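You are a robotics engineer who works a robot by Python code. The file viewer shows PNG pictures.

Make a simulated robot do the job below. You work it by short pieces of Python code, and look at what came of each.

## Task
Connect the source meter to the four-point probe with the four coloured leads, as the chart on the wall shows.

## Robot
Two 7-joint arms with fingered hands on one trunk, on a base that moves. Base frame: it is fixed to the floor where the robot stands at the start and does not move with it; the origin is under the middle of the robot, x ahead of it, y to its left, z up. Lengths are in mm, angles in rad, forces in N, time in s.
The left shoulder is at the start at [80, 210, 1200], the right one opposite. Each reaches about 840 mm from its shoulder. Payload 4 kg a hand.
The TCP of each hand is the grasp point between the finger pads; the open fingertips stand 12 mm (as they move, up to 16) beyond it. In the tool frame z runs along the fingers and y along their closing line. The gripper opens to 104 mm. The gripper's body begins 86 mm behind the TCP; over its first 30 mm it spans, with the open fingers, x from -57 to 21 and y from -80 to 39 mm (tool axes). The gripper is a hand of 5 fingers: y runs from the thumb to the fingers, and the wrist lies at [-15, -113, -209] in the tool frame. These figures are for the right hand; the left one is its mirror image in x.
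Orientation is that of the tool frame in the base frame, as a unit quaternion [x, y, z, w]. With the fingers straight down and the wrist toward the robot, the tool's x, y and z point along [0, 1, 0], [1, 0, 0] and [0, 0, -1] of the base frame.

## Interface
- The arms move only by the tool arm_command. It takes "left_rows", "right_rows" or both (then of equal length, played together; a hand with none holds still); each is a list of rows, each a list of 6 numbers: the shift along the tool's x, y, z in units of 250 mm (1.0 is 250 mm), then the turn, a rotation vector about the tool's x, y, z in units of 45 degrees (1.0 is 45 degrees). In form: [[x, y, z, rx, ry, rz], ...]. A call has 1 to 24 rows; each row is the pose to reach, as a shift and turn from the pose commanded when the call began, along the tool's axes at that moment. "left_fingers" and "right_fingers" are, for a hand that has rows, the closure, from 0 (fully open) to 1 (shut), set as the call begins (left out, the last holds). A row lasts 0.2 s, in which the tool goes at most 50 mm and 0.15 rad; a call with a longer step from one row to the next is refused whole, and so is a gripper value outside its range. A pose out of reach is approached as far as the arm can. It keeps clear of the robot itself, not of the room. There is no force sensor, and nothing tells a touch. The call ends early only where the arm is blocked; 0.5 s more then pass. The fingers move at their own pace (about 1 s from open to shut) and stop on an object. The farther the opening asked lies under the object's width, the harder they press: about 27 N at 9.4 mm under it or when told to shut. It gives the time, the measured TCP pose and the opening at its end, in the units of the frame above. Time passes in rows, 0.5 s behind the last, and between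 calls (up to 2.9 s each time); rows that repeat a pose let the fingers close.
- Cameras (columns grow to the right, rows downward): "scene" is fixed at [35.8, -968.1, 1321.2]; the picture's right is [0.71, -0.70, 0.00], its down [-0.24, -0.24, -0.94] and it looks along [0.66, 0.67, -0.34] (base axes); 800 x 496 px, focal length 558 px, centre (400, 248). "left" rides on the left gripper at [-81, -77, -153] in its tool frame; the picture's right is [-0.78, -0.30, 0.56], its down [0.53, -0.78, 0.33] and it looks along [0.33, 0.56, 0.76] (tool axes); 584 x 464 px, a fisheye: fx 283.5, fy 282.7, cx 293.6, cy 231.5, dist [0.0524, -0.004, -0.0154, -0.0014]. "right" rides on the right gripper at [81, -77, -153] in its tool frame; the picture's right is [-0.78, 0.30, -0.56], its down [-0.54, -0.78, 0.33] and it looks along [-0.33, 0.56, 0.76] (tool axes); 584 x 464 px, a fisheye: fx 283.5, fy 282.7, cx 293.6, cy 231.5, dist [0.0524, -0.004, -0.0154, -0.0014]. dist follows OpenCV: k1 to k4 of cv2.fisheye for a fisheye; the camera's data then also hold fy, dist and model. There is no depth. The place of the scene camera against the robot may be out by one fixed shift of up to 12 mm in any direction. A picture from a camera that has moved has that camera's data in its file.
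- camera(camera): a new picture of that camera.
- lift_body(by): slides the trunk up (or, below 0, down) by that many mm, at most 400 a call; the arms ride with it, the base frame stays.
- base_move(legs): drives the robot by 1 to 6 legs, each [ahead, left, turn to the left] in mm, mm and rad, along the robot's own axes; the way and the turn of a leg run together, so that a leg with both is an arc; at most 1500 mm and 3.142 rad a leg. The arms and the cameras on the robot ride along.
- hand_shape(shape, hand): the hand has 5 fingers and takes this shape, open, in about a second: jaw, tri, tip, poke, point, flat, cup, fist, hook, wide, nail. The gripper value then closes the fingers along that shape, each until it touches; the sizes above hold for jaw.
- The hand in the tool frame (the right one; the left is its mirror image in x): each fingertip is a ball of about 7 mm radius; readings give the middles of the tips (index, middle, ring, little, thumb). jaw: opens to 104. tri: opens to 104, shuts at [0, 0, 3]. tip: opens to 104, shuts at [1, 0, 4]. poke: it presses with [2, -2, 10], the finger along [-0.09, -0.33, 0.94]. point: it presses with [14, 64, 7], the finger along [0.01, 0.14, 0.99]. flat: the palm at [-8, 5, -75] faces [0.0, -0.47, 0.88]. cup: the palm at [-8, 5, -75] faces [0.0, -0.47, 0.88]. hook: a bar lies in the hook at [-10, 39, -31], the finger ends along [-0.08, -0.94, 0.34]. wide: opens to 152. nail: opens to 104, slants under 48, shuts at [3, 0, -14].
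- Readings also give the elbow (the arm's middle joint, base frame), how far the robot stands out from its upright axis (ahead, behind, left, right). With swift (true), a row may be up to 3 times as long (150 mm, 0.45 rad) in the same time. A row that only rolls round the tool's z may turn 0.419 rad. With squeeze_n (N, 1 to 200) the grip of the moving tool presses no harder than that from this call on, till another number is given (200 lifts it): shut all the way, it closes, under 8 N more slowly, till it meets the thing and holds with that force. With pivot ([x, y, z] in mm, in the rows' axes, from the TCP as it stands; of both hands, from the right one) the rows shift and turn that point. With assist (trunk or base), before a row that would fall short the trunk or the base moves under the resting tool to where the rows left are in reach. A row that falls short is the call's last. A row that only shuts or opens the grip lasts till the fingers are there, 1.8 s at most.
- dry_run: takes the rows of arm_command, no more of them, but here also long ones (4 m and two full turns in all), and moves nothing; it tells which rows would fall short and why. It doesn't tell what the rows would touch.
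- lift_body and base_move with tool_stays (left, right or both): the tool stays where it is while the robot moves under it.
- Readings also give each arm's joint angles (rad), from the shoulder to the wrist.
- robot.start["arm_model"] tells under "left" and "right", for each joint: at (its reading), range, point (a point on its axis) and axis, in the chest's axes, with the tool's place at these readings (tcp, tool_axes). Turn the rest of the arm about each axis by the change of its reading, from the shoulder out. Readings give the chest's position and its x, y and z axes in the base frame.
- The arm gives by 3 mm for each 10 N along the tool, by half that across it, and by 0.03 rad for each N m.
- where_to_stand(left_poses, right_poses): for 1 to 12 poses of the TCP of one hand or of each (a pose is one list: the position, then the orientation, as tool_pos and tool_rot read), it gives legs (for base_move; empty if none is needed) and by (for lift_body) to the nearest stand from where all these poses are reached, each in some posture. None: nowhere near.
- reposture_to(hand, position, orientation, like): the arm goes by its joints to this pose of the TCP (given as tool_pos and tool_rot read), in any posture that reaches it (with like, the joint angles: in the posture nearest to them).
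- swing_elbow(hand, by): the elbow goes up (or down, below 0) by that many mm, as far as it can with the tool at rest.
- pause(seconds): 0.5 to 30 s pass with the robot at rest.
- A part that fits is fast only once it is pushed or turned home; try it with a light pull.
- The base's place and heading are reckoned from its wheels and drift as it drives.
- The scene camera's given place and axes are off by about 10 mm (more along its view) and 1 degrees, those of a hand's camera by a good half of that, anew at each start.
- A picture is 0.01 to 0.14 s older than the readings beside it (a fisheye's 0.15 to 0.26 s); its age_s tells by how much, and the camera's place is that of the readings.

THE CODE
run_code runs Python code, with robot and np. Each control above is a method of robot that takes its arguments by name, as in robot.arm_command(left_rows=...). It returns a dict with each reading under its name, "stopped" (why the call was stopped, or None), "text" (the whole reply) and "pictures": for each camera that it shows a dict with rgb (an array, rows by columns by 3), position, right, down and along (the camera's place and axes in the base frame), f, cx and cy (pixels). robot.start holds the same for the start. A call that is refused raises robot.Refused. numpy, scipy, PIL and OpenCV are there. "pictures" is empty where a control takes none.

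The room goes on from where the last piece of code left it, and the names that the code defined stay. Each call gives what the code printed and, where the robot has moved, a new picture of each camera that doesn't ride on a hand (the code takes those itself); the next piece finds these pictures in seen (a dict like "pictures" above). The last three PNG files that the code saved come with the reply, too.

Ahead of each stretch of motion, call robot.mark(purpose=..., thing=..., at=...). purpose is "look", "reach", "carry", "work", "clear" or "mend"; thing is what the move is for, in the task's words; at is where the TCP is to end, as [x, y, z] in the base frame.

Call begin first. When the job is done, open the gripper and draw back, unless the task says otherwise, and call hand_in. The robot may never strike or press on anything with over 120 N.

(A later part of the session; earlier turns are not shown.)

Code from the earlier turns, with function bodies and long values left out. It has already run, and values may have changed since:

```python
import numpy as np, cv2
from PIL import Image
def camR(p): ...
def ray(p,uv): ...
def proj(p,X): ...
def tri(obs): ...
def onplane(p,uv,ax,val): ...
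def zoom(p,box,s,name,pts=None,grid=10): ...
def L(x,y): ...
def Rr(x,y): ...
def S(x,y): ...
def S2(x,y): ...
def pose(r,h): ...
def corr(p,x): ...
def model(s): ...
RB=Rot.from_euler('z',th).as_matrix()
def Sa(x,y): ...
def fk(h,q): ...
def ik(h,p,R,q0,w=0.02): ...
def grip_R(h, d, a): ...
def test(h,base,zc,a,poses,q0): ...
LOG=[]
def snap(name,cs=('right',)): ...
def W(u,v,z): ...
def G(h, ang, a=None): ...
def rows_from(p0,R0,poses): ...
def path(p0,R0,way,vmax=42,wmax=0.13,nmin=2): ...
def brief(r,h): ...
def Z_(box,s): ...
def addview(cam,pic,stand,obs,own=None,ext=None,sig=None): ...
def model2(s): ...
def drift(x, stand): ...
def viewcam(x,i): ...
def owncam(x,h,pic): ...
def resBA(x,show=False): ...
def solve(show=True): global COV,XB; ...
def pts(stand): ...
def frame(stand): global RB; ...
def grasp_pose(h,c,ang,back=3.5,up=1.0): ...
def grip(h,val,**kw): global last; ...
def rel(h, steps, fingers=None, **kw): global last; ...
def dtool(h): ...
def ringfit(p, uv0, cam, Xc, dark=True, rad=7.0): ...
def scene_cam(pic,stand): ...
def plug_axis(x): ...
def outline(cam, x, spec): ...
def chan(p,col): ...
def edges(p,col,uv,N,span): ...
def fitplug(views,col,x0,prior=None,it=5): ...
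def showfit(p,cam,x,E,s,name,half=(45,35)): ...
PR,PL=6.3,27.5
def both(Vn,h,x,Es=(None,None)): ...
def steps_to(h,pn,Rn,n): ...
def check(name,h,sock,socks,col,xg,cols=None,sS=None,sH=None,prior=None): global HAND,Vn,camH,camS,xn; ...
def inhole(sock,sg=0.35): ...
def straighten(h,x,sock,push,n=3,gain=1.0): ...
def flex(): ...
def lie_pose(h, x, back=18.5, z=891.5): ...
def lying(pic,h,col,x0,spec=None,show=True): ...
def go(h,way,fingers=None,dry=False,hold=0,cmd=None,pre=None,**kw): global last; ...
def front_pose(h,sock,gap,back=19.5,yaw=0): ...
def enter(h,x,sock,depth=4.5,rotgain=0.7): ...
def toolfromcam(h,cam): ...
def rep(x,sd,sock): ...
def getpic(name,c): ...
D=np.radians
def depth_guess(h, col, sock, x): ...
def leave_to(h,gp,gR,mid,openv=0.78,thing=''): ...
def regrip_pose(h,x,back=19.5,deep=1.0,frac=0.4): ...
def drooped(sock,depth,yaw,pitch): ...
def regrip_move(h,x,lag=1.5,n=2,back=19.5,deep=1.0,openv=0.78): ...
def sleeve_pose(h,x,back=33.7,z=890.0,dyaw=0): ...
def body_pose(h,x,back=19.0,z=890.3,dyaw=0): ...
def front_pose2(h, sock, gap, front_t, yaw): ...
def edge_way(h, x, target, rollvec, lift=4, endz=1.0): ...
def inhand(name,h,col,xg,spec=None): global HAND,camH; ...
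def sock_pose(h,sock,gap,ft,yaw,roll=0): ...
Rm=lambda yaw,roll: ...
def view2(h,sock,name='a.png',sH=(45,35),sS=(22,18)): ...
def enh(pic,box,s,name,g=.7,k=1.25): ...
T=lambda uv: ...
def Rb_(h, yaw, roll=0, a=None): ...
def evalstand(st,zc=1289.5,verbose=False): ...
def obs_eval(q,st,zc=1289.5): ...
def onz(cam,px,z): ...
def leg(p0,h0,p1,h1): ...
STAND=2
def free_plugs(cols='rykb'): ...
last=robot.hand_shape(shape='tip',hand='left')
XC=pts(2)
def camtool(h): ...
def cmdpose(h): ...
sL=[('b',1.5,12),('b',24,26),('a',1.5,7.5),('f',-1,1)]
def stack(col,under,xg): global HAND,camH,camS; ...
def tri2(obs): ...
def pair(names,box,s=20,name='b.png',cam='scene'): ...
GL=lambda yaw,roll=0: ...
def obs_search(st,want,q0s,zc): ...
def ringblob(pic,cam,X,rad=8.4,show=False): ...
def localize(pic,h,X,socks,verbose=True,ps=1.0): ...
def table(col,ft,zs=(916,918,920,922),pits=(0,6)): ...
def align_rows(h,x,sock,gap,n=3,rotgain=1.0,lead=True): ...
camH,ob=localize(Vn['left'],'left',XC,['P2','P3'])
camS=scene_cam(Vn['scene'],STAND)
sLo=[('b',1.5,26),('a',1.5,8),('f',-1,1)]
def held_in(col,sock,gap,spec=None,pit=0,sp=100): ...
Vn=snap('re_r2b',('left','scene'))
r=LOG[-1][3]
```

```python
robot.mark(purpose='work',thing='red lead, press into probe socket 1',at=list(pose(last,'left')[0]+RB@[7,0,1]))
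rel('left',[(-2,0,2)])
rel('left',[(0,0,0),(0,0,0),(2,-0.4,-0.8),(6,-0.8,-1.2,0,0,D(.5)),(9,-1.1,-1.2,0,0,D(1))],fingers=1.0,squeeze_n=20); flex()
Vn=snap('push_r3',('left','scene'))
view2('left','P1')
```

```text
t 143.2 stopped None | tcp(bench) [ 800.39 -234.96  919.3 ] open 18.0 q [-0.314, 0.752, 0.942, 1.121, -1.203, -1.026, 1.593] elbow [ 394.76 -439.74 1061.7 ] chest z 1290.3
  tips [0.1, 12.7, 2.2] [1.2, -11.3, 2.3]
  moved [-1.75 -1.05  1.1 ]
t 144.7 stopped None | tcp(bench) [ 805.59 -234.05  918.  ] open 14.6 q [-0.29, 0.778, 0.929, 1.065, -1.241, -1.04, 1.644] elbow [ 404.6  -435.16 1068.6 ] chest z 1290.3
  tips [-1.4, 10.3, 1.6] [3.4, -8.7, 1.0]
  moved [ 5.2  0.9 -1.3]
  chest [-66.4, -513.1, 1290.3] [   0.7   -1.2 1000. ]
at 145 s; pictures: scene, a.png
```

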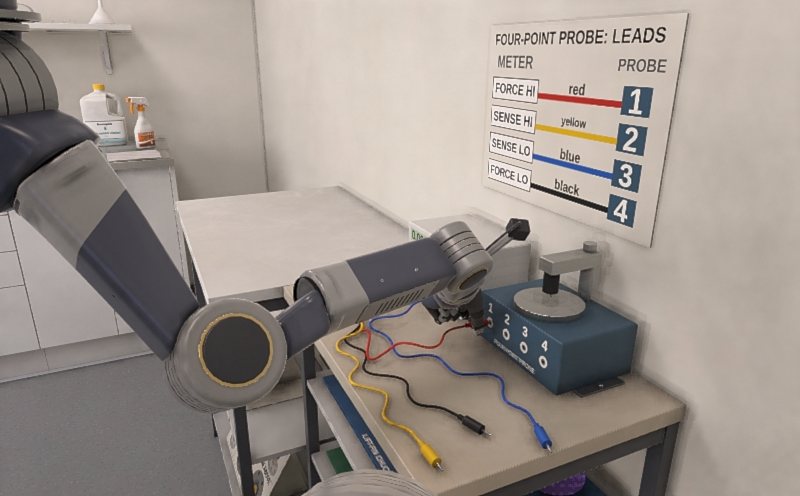

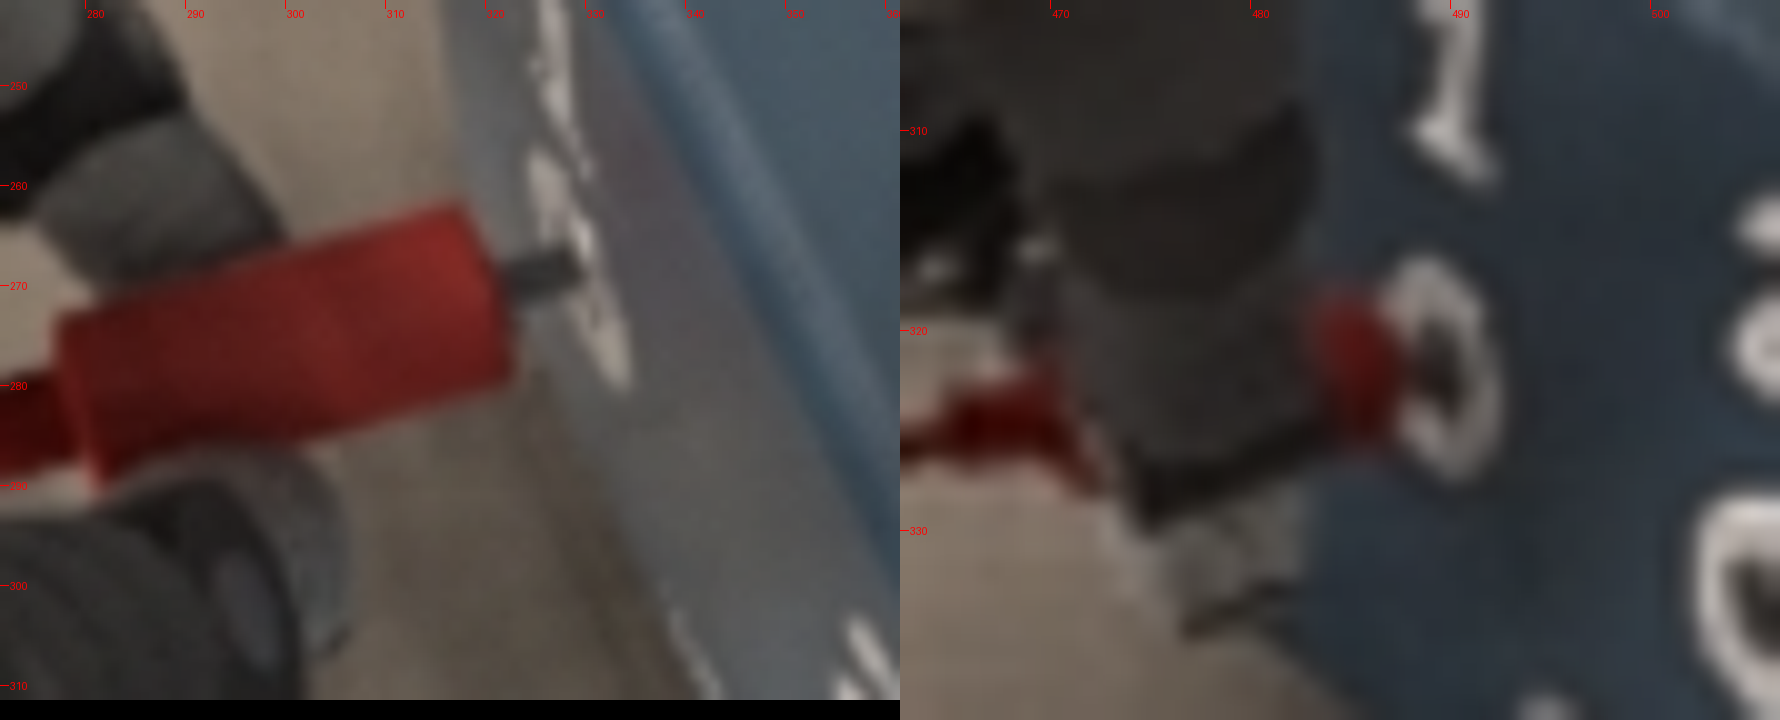

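```python
def skew(col,sock,gap,pits=(-6,-3,0,3),spec=None):
    for pit in pits:
        xg=np.r_[XC[sock]@RB-[gap,0,0],D(-2),D(pit)]; ih=inhole(sock)
        x,sd,Es,f=fitplug([(Vn['left'],camH,spec or sL,0.3,2.5)],col,xg,prior=lambda y:ih(y)+[(y[4]-D(pit))*500]); c,d=plug_axis(x); pt,Rt=toolfromcam('left',camH)
        print(pit,x[:3].round(1),'yaw %.1f'%np.degrees(x[3]),'cost %.1f'%f.cost,'scene front',proj(camS,c).round(1),'rear',proj(camS,c-PL*d).round(1),'sleeve',proj(camS,c-37*d).round(1),'tool',(Rt.T@(c-19*d-pt)).round(1))
camH,ob=localize(Vn['left'],'left',XC,['P2','P3']); skew('r','P1',6.3)
enh(Vn['scene'],(454,308,498,338),32,'a.png',g=.55,k=1.2)
```

```text
area 89.66666666666667 111.3061357859333 shift [-6.17 -2.9 ]
  area 93.3611111111111 130.40100365890248 shift [ 2.79 -4.03]
cam shift [ 0.48 -1.54 -4.39] [0.24 0.56 0.85] res px [ 3.57 -1.08 -3.27  1.  ]
-6 [ 825.4 -235.4  920.4] yaw -0.8 cost 9.6 scene front [485.3 322.4] rear [470.6 324. ] sleeve [465.4 324.5] tool [-2.6 -0.4 -6.8]
-3 [ 825.8 -235.2  920. ] yaw -2.6 cost 9.1 scene front [485.4 322.5] rear [470.3 324.7] sleeve [465.  325.5] tool [-2.1  0.3 -5.4]
0 [ 826.2 -235.   919.5] yaw -4.4 cost 9.2 scene front [485.6 322.7] rear [470.1 325.5] sleeve [464.7 326.4] tool [-1.8  1.1 -3.9]
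3 [ 826.5 -234.9  919.2] yaw -6.4 cost 10.3 scene front [485.7 322.8] rear [470.  326.1] sleeve [464.5 327.3] tool [-1.5  1.8 -2.5]
at 145 s; pictures: a.png
```

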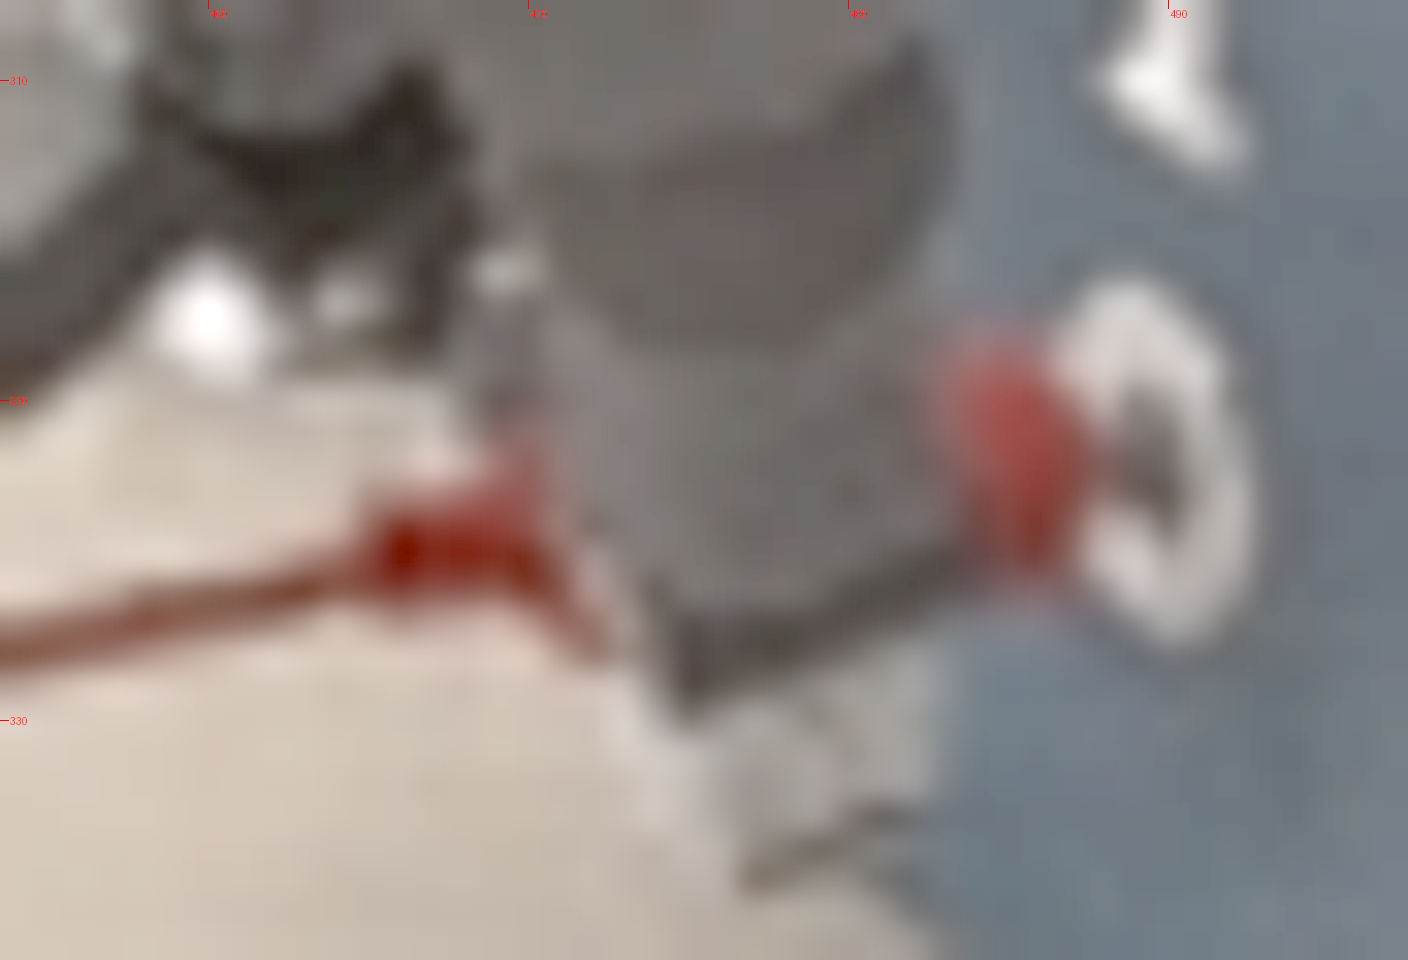

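```python
camH,ob=localize(Vn['left'],'left',XC,['P2'],ps=2); skew('r','P1',6.3); print(proj(camH,XC['P1']))
c0=XC['P1']; print('level',proj(camS,c0-RB@[6.3,0,0]),proj(camS,c0-RB@[33.8,0,0]),proj(camS,c0-RB@[43.3,0,0]))
```

```text
area 89.66666666666667 111.3061357859333 shift [-6.17 -2.9 ]
cam shift [ 2.53 -2.9  -0.29] [-0.02  0.03 -0.01] res px [0.03 0.02]
-6 [ 826.6 -234.9  920.4] yaw -1.2 cost 5.3 scene front [485.8 322.1] rear [471.  323.6] sleeve [465.8 324.2] tool [-1.1  1.7 -3. ]
-3 [ 827.  -234.7  920. ] yaw -3.0 cost 5.2 scene front [485.9 322.3] rear [470.7 324.4] sleeve [465.4 325.1] tool [-0.8  2.4 -1.6]
0 [ 827.3 -234.6  919.7] yaw -4.9 cost 5.8 scene front [486.1 322.4] rear [470.6 325.1] sleeve [465.1 326. ] tool [-0.4  3.1 -0.2]
3 [ 827.7 -234.5  919.4] yaw -6.7 cost 6.6 scene front [486.2 322.5] rear [470.4 325.7] sleeve [464.9 326.9] tool [-0.2  3.8  1.1]
[329.61 268.39]
level [486.3  322.63] [471.52 325.98] [466.32 327.15]
at 145 s; pictures: none, as the robot has not moved
```

```python
rel('left',[(-0.5,-0.7,-1.6),(0.5,-1.2,-2.6),(3.5,-1.4,-2.8),(6.5,-1.5,-2.8)]); flex()
Vn=snap('push_r4',('left','scene'))
view2('left','P1')
```

```text
t 146.0 stopped None | tcp(bench) [ 811.28 -235.42  912.6 ] open 11.8 q [-0.269, 0.791, 0.918, 1.018, -1.258, -1.033, 1.672] elbow [ 406.9  -435.07 1072.4 ] chest z 1289.3
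  tips [-2.4, 9.6, 2.1] [2.2, -5.1, 0.3]
  moved [ 5.69 -1.36 -5.4 ]
  chest [-64.2, -513.5, 1289.3] [   1.9   -1.1 1000. ]
at 146 s; pictures: scene, a.png
```

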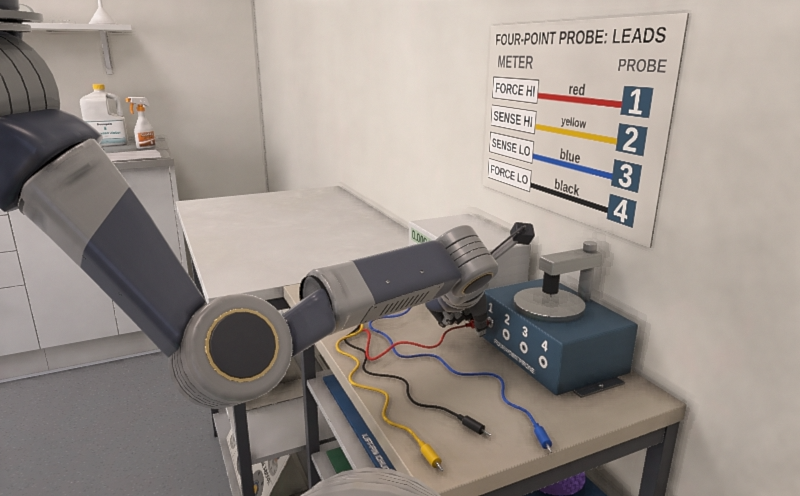

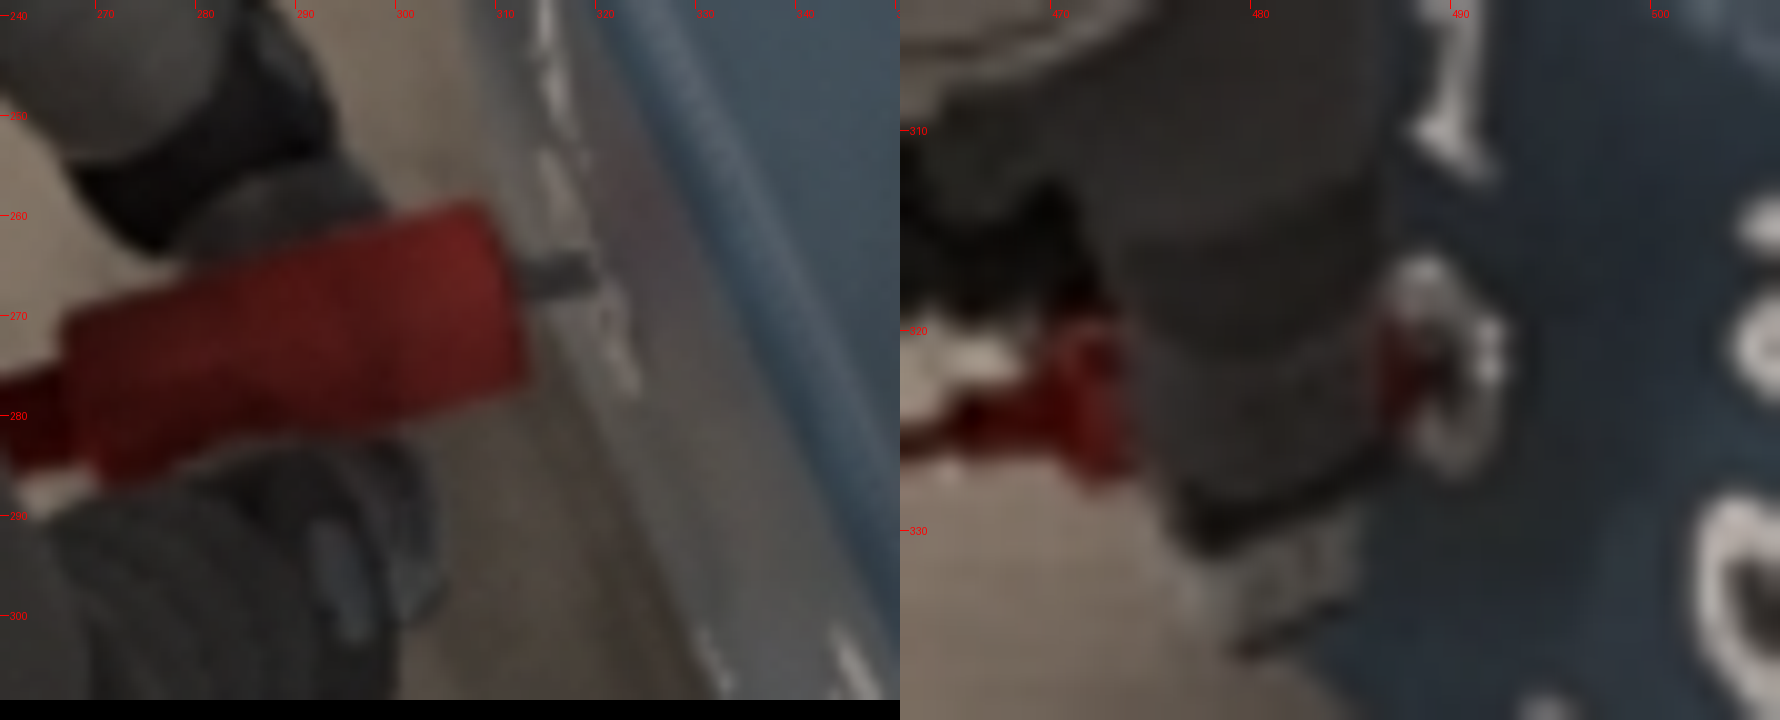

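```python
robot.mark(purpose='mend',thing='red lead at probe socket 1 (fingertips behind its shoulder)',at=list(pose(last,'left')[0]+RB@[-24,3,9]))
rel('left',[(-3,0.5,-0.5),(-5,1.5,1),(-16,2.8,4.5),(-29.4,3.2,5.8)],fingers=0.76); flex()
Vn=snap('re_r3',('left','scene'))
camH,ob=localize(Vn['left'],'left',XC,['P2','P3'],ps=2); sA=[('b',1.5,26),('a',1.5,16),('f',-1,1)]
skew('r','P1',5.5,spec=sA); print(toolfromcam('left',camH)[0]@RB)
pair(['re_r3'],(255,235,365,320),10,'a.png','left'); enh(Vn['scene'],(450,306,498,340),28,'b.png',g=.55,k=1.2)
```

```text
t 147.5 stopped None | tcp(bench) [ 786.57 -233.42  921.9 ] open 25.7 q [-0.353, 0.717, 0.948, 1.189, -1.18, -1.061, 1.592] elbow [ 386.27 -439.16 1055.7 ] chest z 1288.1
  tips [-0.3, 18.5, 3.9] [0.5, -21.3, 3.8]
  moved [-24.71   1.99   9.3 ]
  chest [-63.4, -513.8, 1288.1] [   2.2   -1.7 1000. ]
  area 165.61111111111111 158.0322590697615 shift [-1.95 -0.78]
  area 195.33333333333334 183.53121558003477 shift [-1.64 -0.87]
cam shift [ 0.76 -0.88 -0.18] [0.01 0.03 0.03] res px [ 0.16 -0.06 -0.14  0.06]
-6 [ 826.6 -235.2  920.4] yaw 3.5 cost 10.2 scene front [485.9 322.2] rear [471.9 324.3] sleeve [466.9 325.1] tool [-15.7  -0.9  11. ]
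-3 [ 827. -235.  920.] yaw 1.8 cost 7.5 scene front [486.1 322.3] rear [471.6 325.1] sleeve [466.6 326.1] tool [-15.3  -0.2  12.3]
0 [ 827.4 -234.9  919.7] yaw 0.2 cost 6.2 scene front [486.2 322.4] rear [471.5 325.8] sleeve [466.3 327. ] tool [-15.    0.4  13.7]
3 [ 827.8 -234.8  919.4] yaw -1.5 cost 6.0 scene front [486.4 322.5] rear [471.3 326.5] sleeve [466.1 327.9] tool [-14.7   1.   15. ]
[ 788.72 -235.23  924.61]
at 148 s; pictures: scene, a.png, b.png
```

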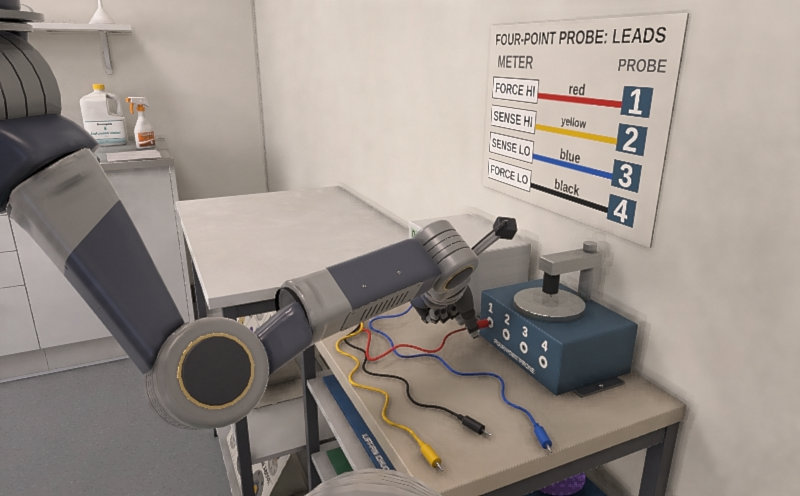

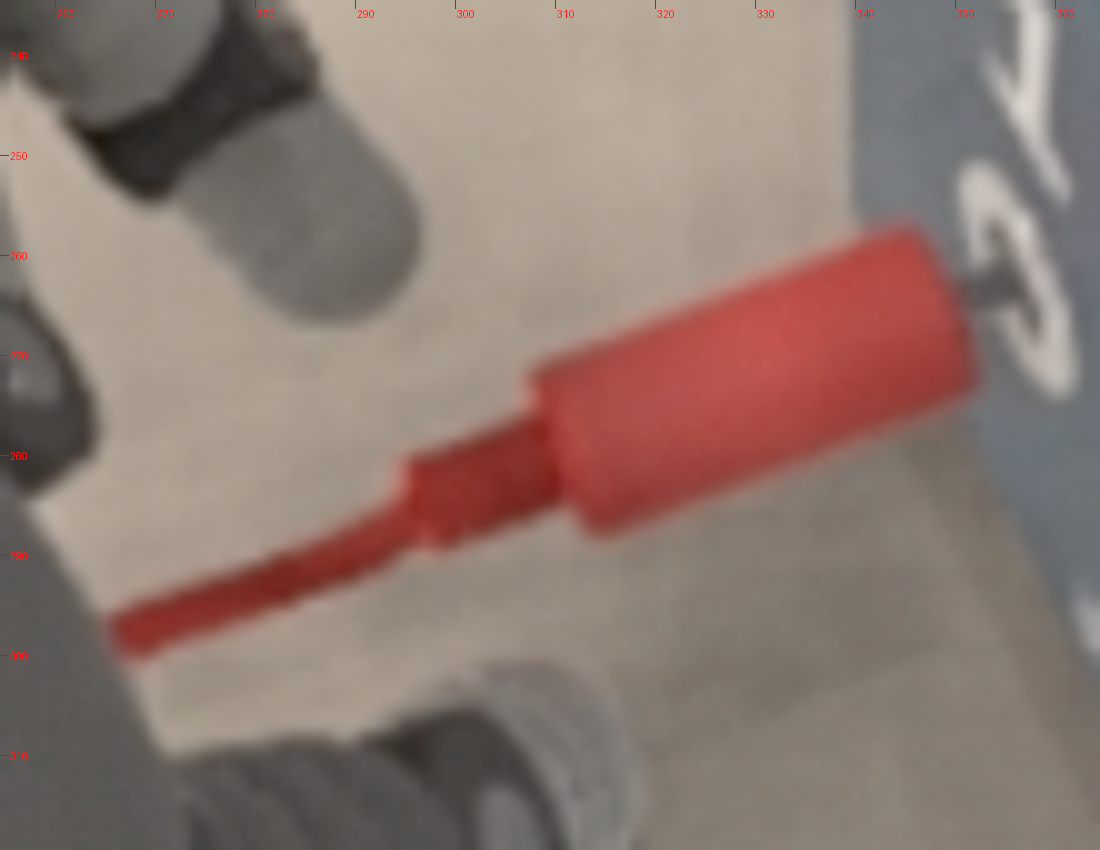

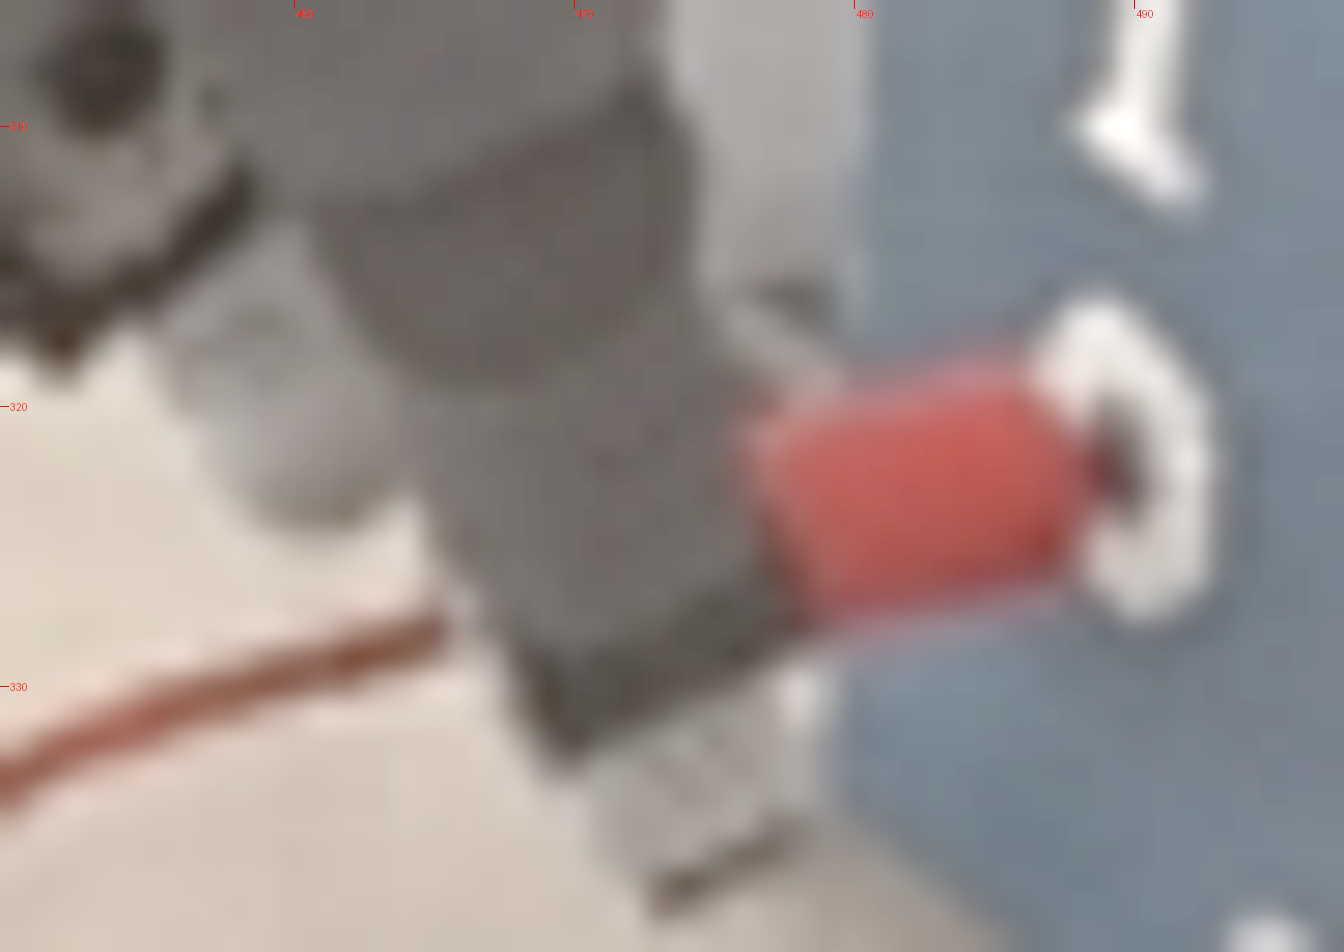

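```python
robot.mark(purpose='work',thing='red lead, press into probe socket 1',at=list(pose(last,'left')[0]+RB@[11,0,-2]))
rel('left',[(0.5,0.7,-2.2),(2,0.7,-2.4),(6,0.5,-2.5),(11,0.1,-2.7),(15,-0.2,-3.0)],fingers=0.93); flex()
Vn=snap('push_r5',('left','scene'))
view2('left','P1')
```

```text
t 149.0 stopped None | tcp(bench) [ 796.97 -233.1   919.9 ] open 8.7 q [-0.305, 0.752, 0.927, 1.108, -1.213, -1.049, 1.623] elbow [ 397.28 -436.08 1061.3 ] chest z 1289.7
  tips [-0.8, 9.4, 2.9] [2.7, -13.3, 1.9]
  moved [10.4   0.32 -2.  ]
  chest [-66.5, -513.6, 1289.7] [   0.3   -1.  1000. ]
at 149 s; pictures: scene, a.png
```

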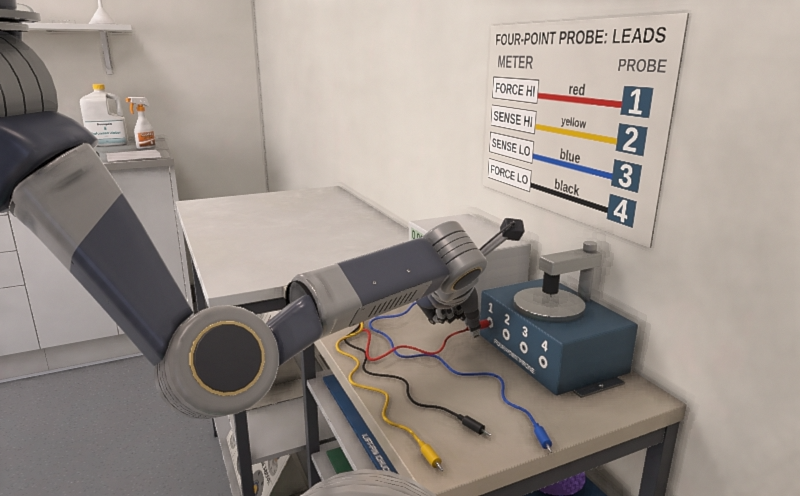

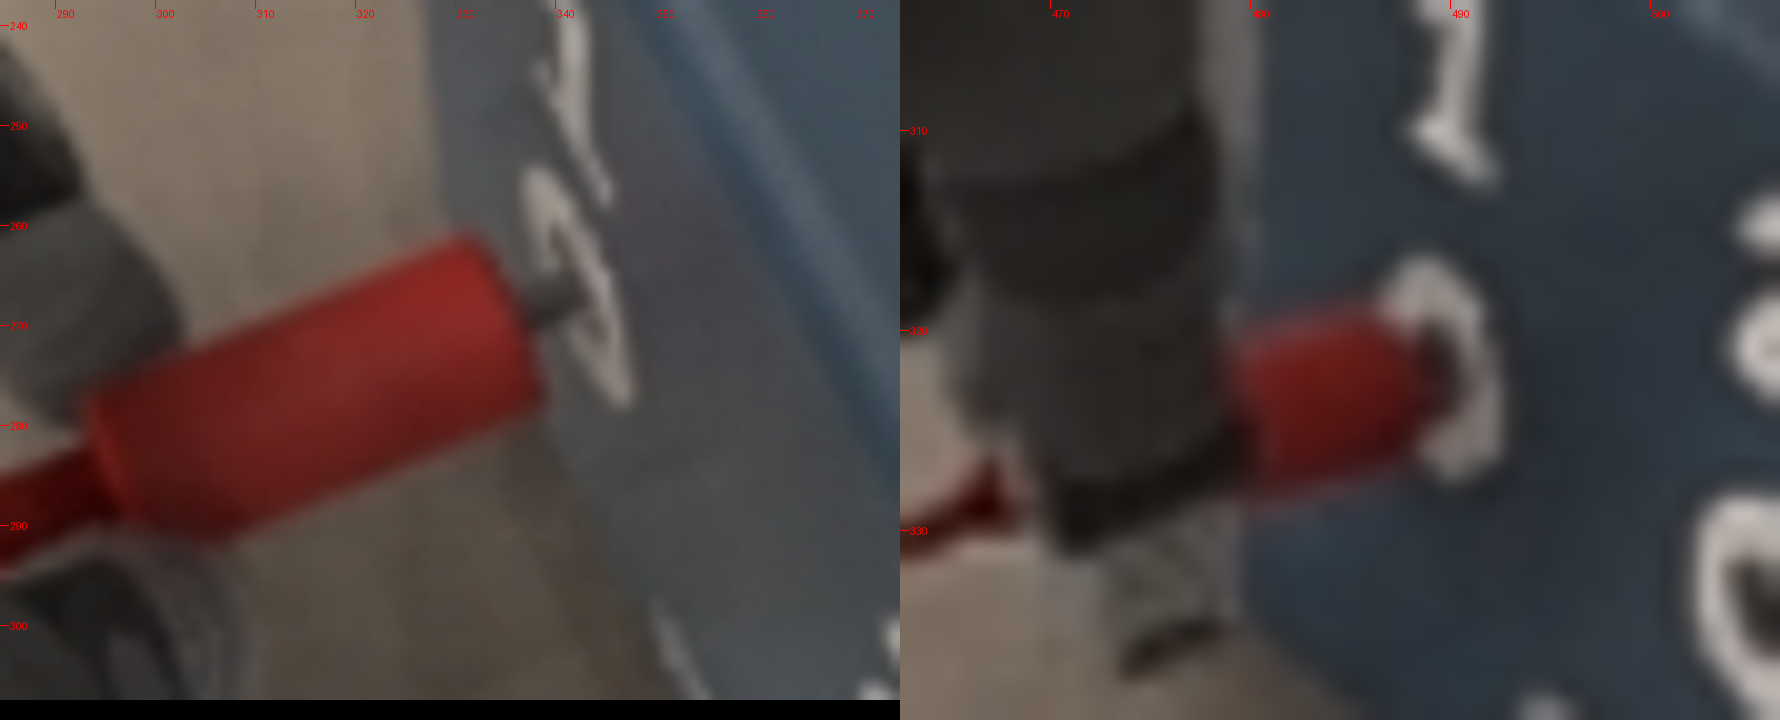

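```python
camH,ob=localize(Vn['left'],'left',XC,['P2','P3'],ps=2); skew('r','P1',4.7,pits=(0,3,6,9),spec=[('b',1.5,20),('a',1.5,18),('f',-1,1)]); print(toolfromcam('left',camH)[0]@RB)
pair(['re_r3','push_r5'],(265,240,360,315),9,'a.png','left'); pair(['re_r3','push_r5'],(454,310,496,340),21,'b.png')
```

```text
area 141.11111111111111 140.87787141068839 shift [-5.67 -0.45]
  area 165.41666666666666 164.43203515536152 shift [-5.78 -0.27]
cam shift [ 2.82 -1.55 -0.14] [0.   0.04 0.  ] res px [ 0.09 -0.01 -0.06  0.01]
0 [ 827.7 -235.6  919.6] yaw 2.2 cost 6.5 scene front [486.6 322.6] rear [472.2 326.3] sleeve [467.1 327.5] tool [-8.  -1.7  4.8]
3 [ 828.1 -235.5  919.3] yaw 0.8 cost 4.3 scene front [486.7 322.7] rear [472.1 327. ] sleeve [466.9 328.5] tool [-7.7 -1.1  6.1]
6 [ 828.4 -235.3  919.1] yaw -0.7 cost 3.0 scene front [486.9 322.8] rear [472.  327.6] sleeve [466.8 329.3] tool [-7.5 -0.5  7.4]
9 [ 828.8 -235.2  918.9] yaw -2.2 cost 3.3 scene front [487.  322.8] rear [472.  328.3] sleeve [466.7 330.2] tool [-7.3  0.   8.7]
[ 799.44 -234.56  920.18]
at 149 s; pictures: a.png, b.png
```

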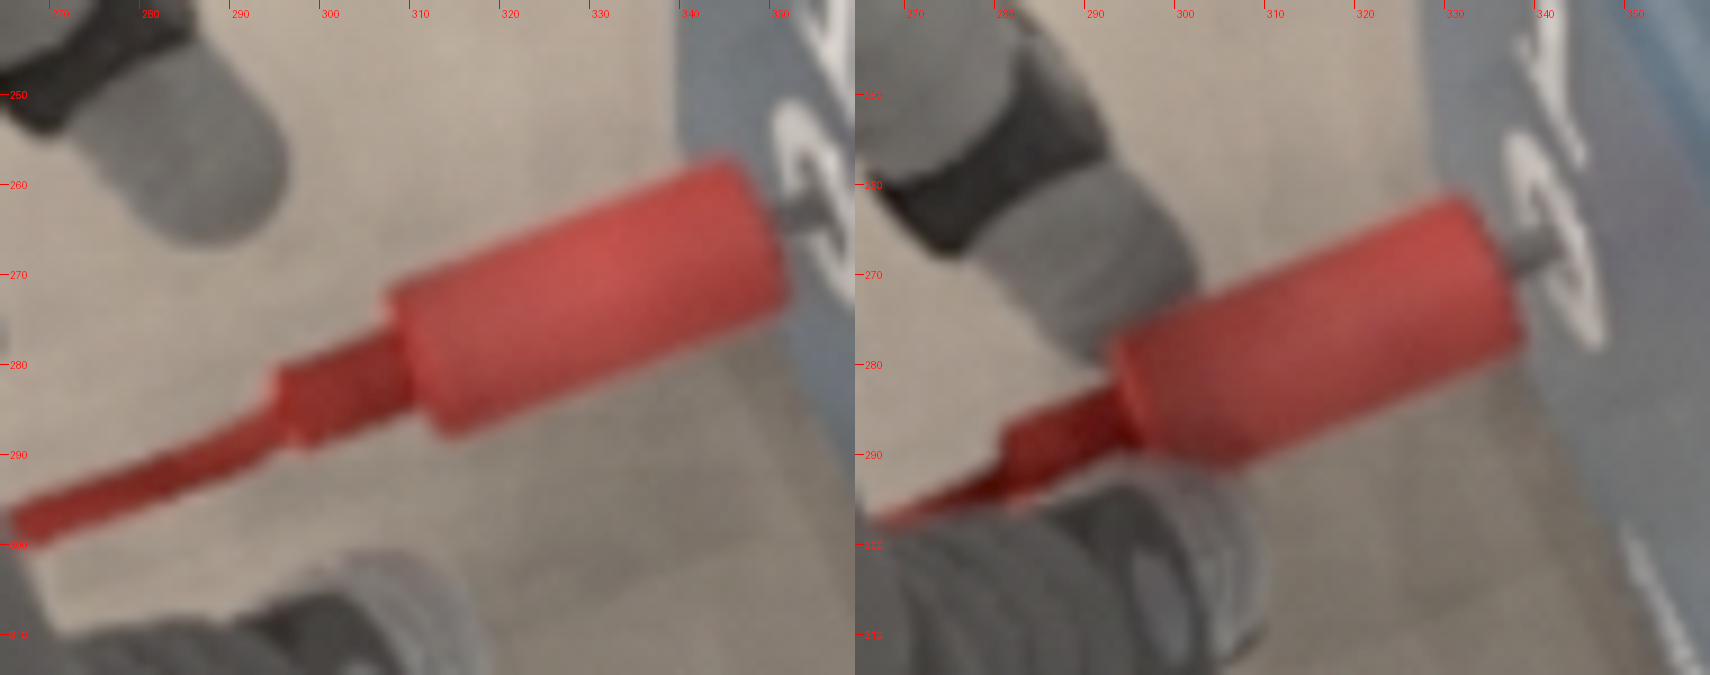

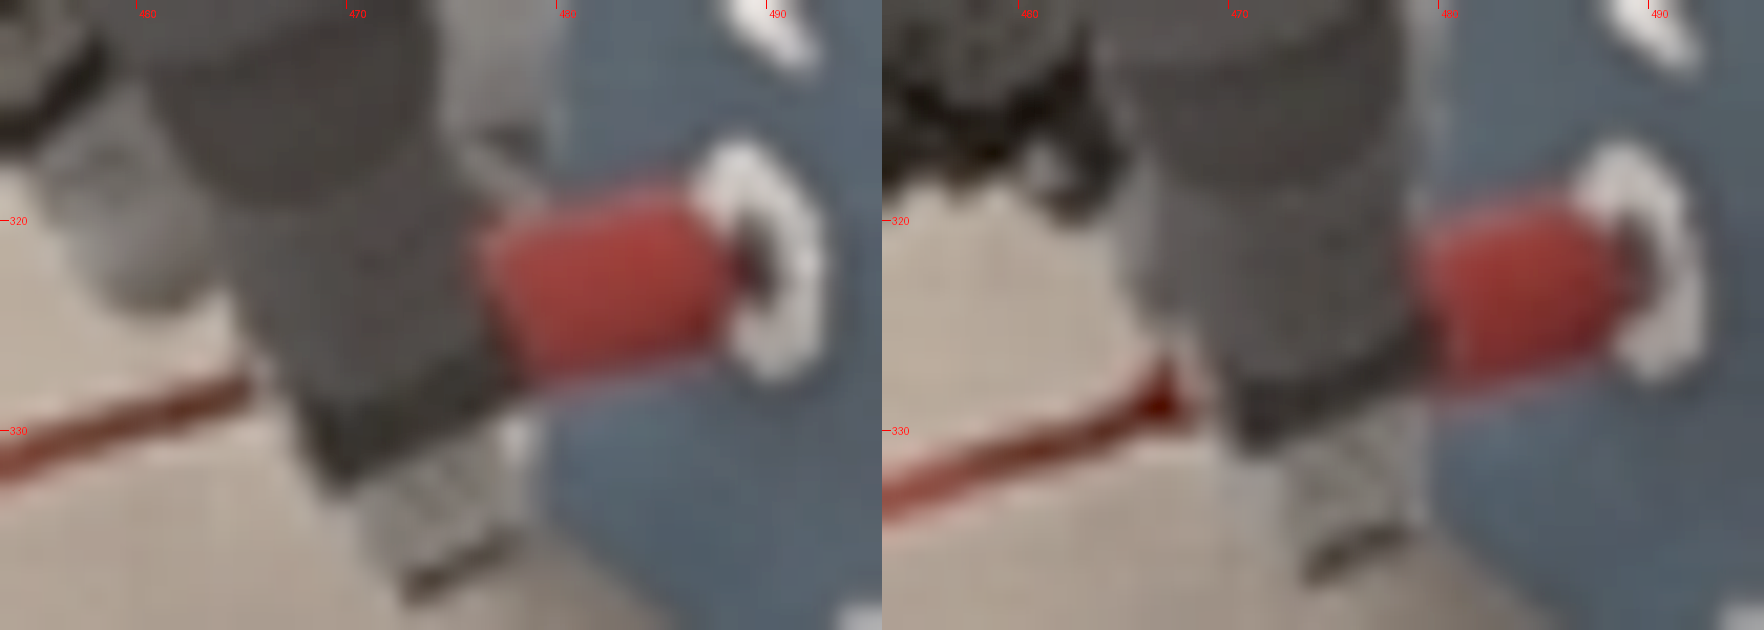

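```python
rel('left',[(0,0,1.5),(1,0,2.7),(3,0,2.9),(5,-0.2,2.9)],fingers=0.965); flex()
Vn=snap('push_r6',('left','scene'))
pair(['push_r5','push_r6'],(265,240,360,315),9,'a.png','left'); pair(['push_r5','push_r6'],(454,310,496,340),21,'b.png')
```

```text
t 150.3 stopped None | tcp(bench) [ 802.3  -232.26  922.6 ] open 7.3 q [-0.291, 0.77, 0.92, 1.089, -1.223, -1.049, 1.627] elbow [ 403.14 -438.22 1067.6 ] chest z 1289.7
  tips [-3.2, 6.9, 2.9] [6.7, -10.5, 1.0]
  moved [5.33 0.84 2.7 ]
  chest [-66.1, -513.4, 1289.7] [   0.6   -0.8 1000. ]
at 150 s; pictures: scene, a.png, b.png
```

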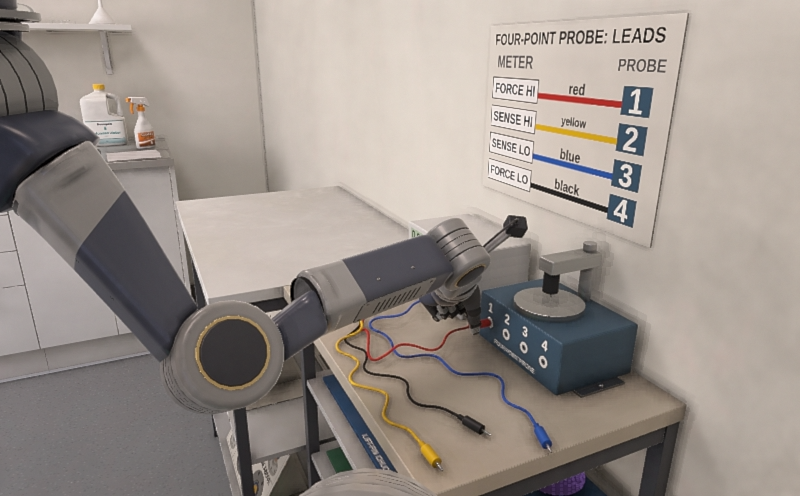

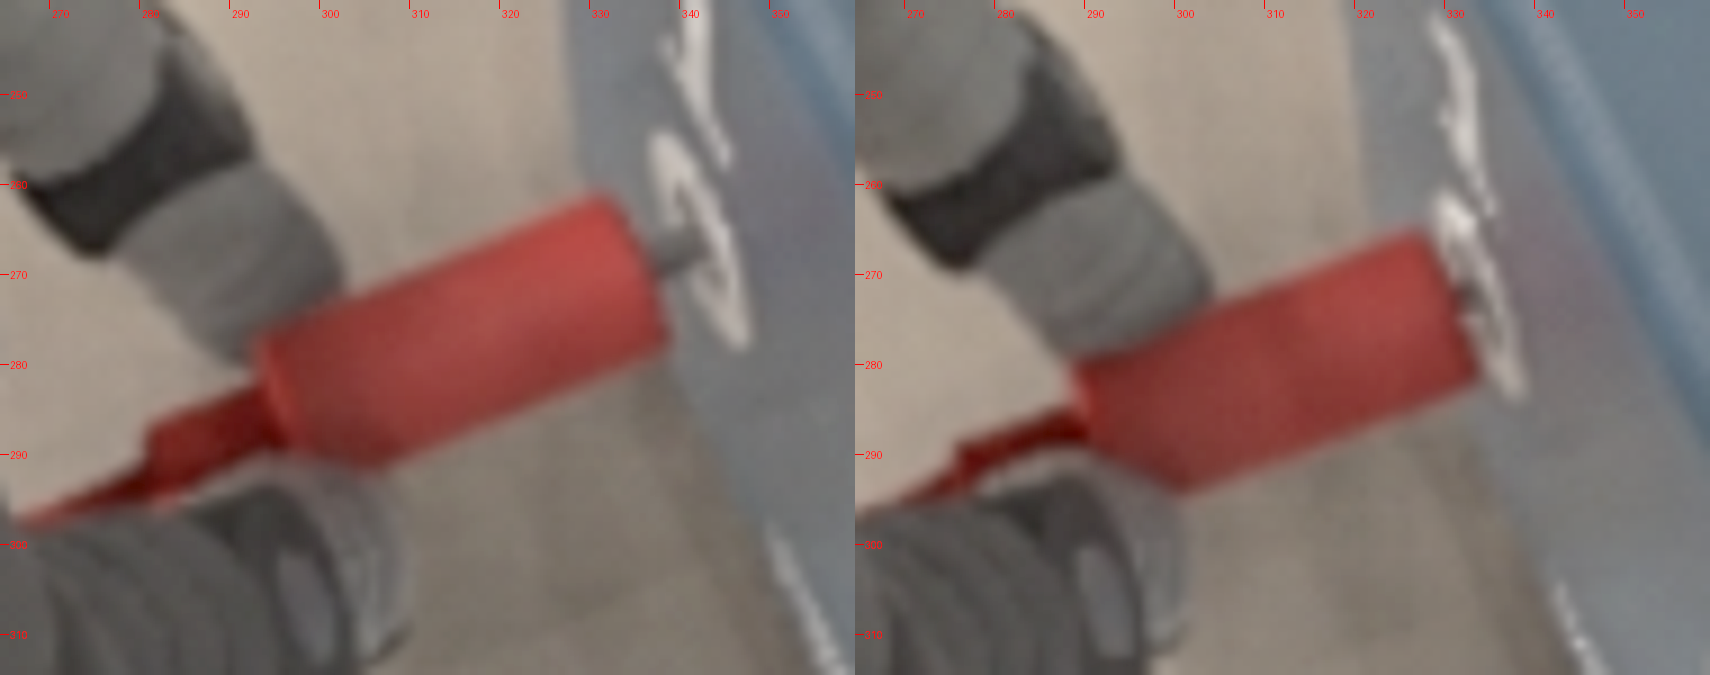

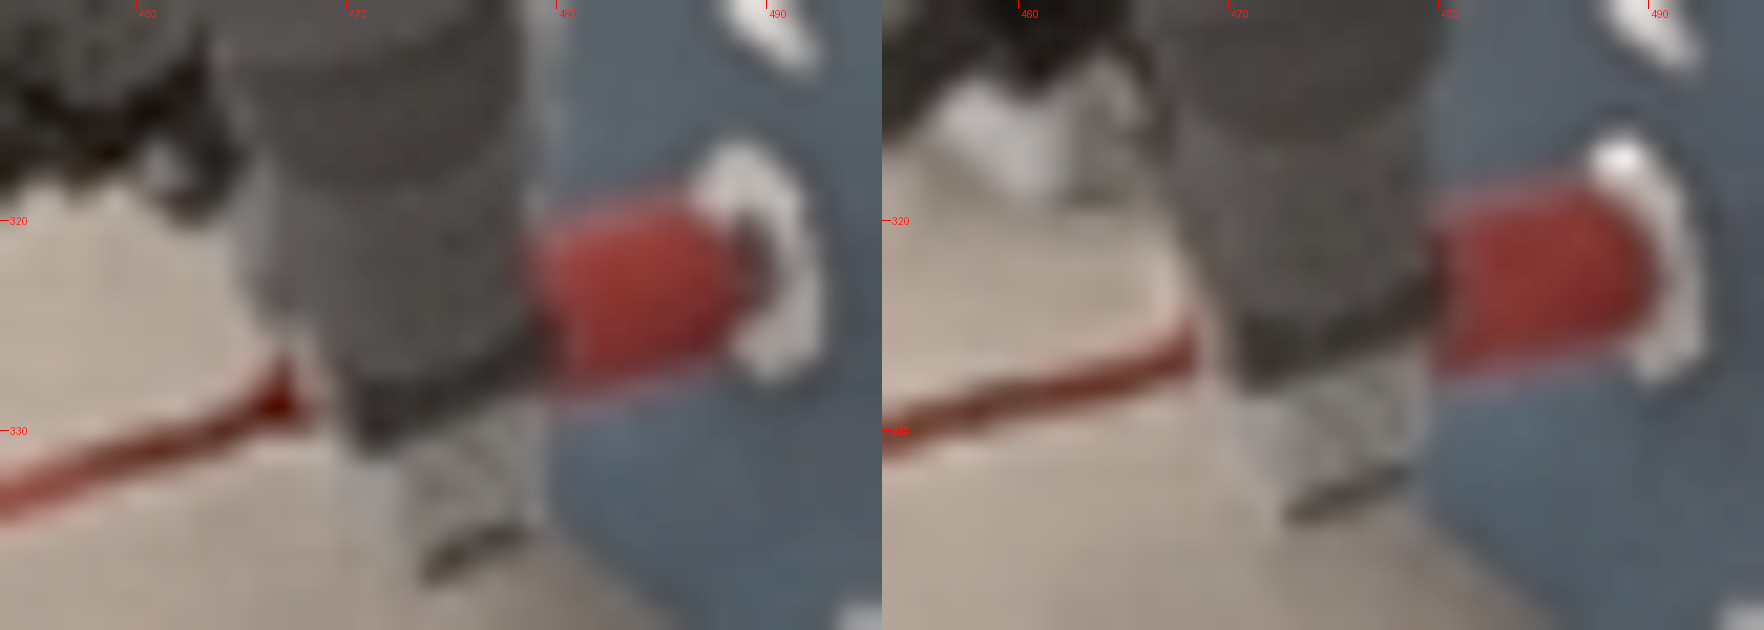

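```python
rel('left',[(2.5,0,0),(4.5,-0.1,-0.1)]); flex()
Vn=snap('push_r7',('left','scene'))
pair(['push_r6','push_r7'],(265,240,360,315),9,'a.png','left'); pair(['push_r6','push_r7'],(454,310,496,340),21,'b.png')
```

```text
t 151.2 stopped None | tcp(bench) [ 806.31 -232.2   921.1 ] open 4.8 q [-0.278, 0.78, 0.913, 1.065, -1.23, -1.045, 1.635] elbow [ 406.99 -433.24 1068.  ] chest z 1289.7
  tips [-0.8, 7.7, 3.8] [8.3, -10.0, 2.1]
  moved [ 4.02  0.06 -1.5 ]
  chest [-66.8, -513.4, 1289.7] [   0.    -0.8 1000. ]
at 151 s; pictures: scene, a.png, b.png
```

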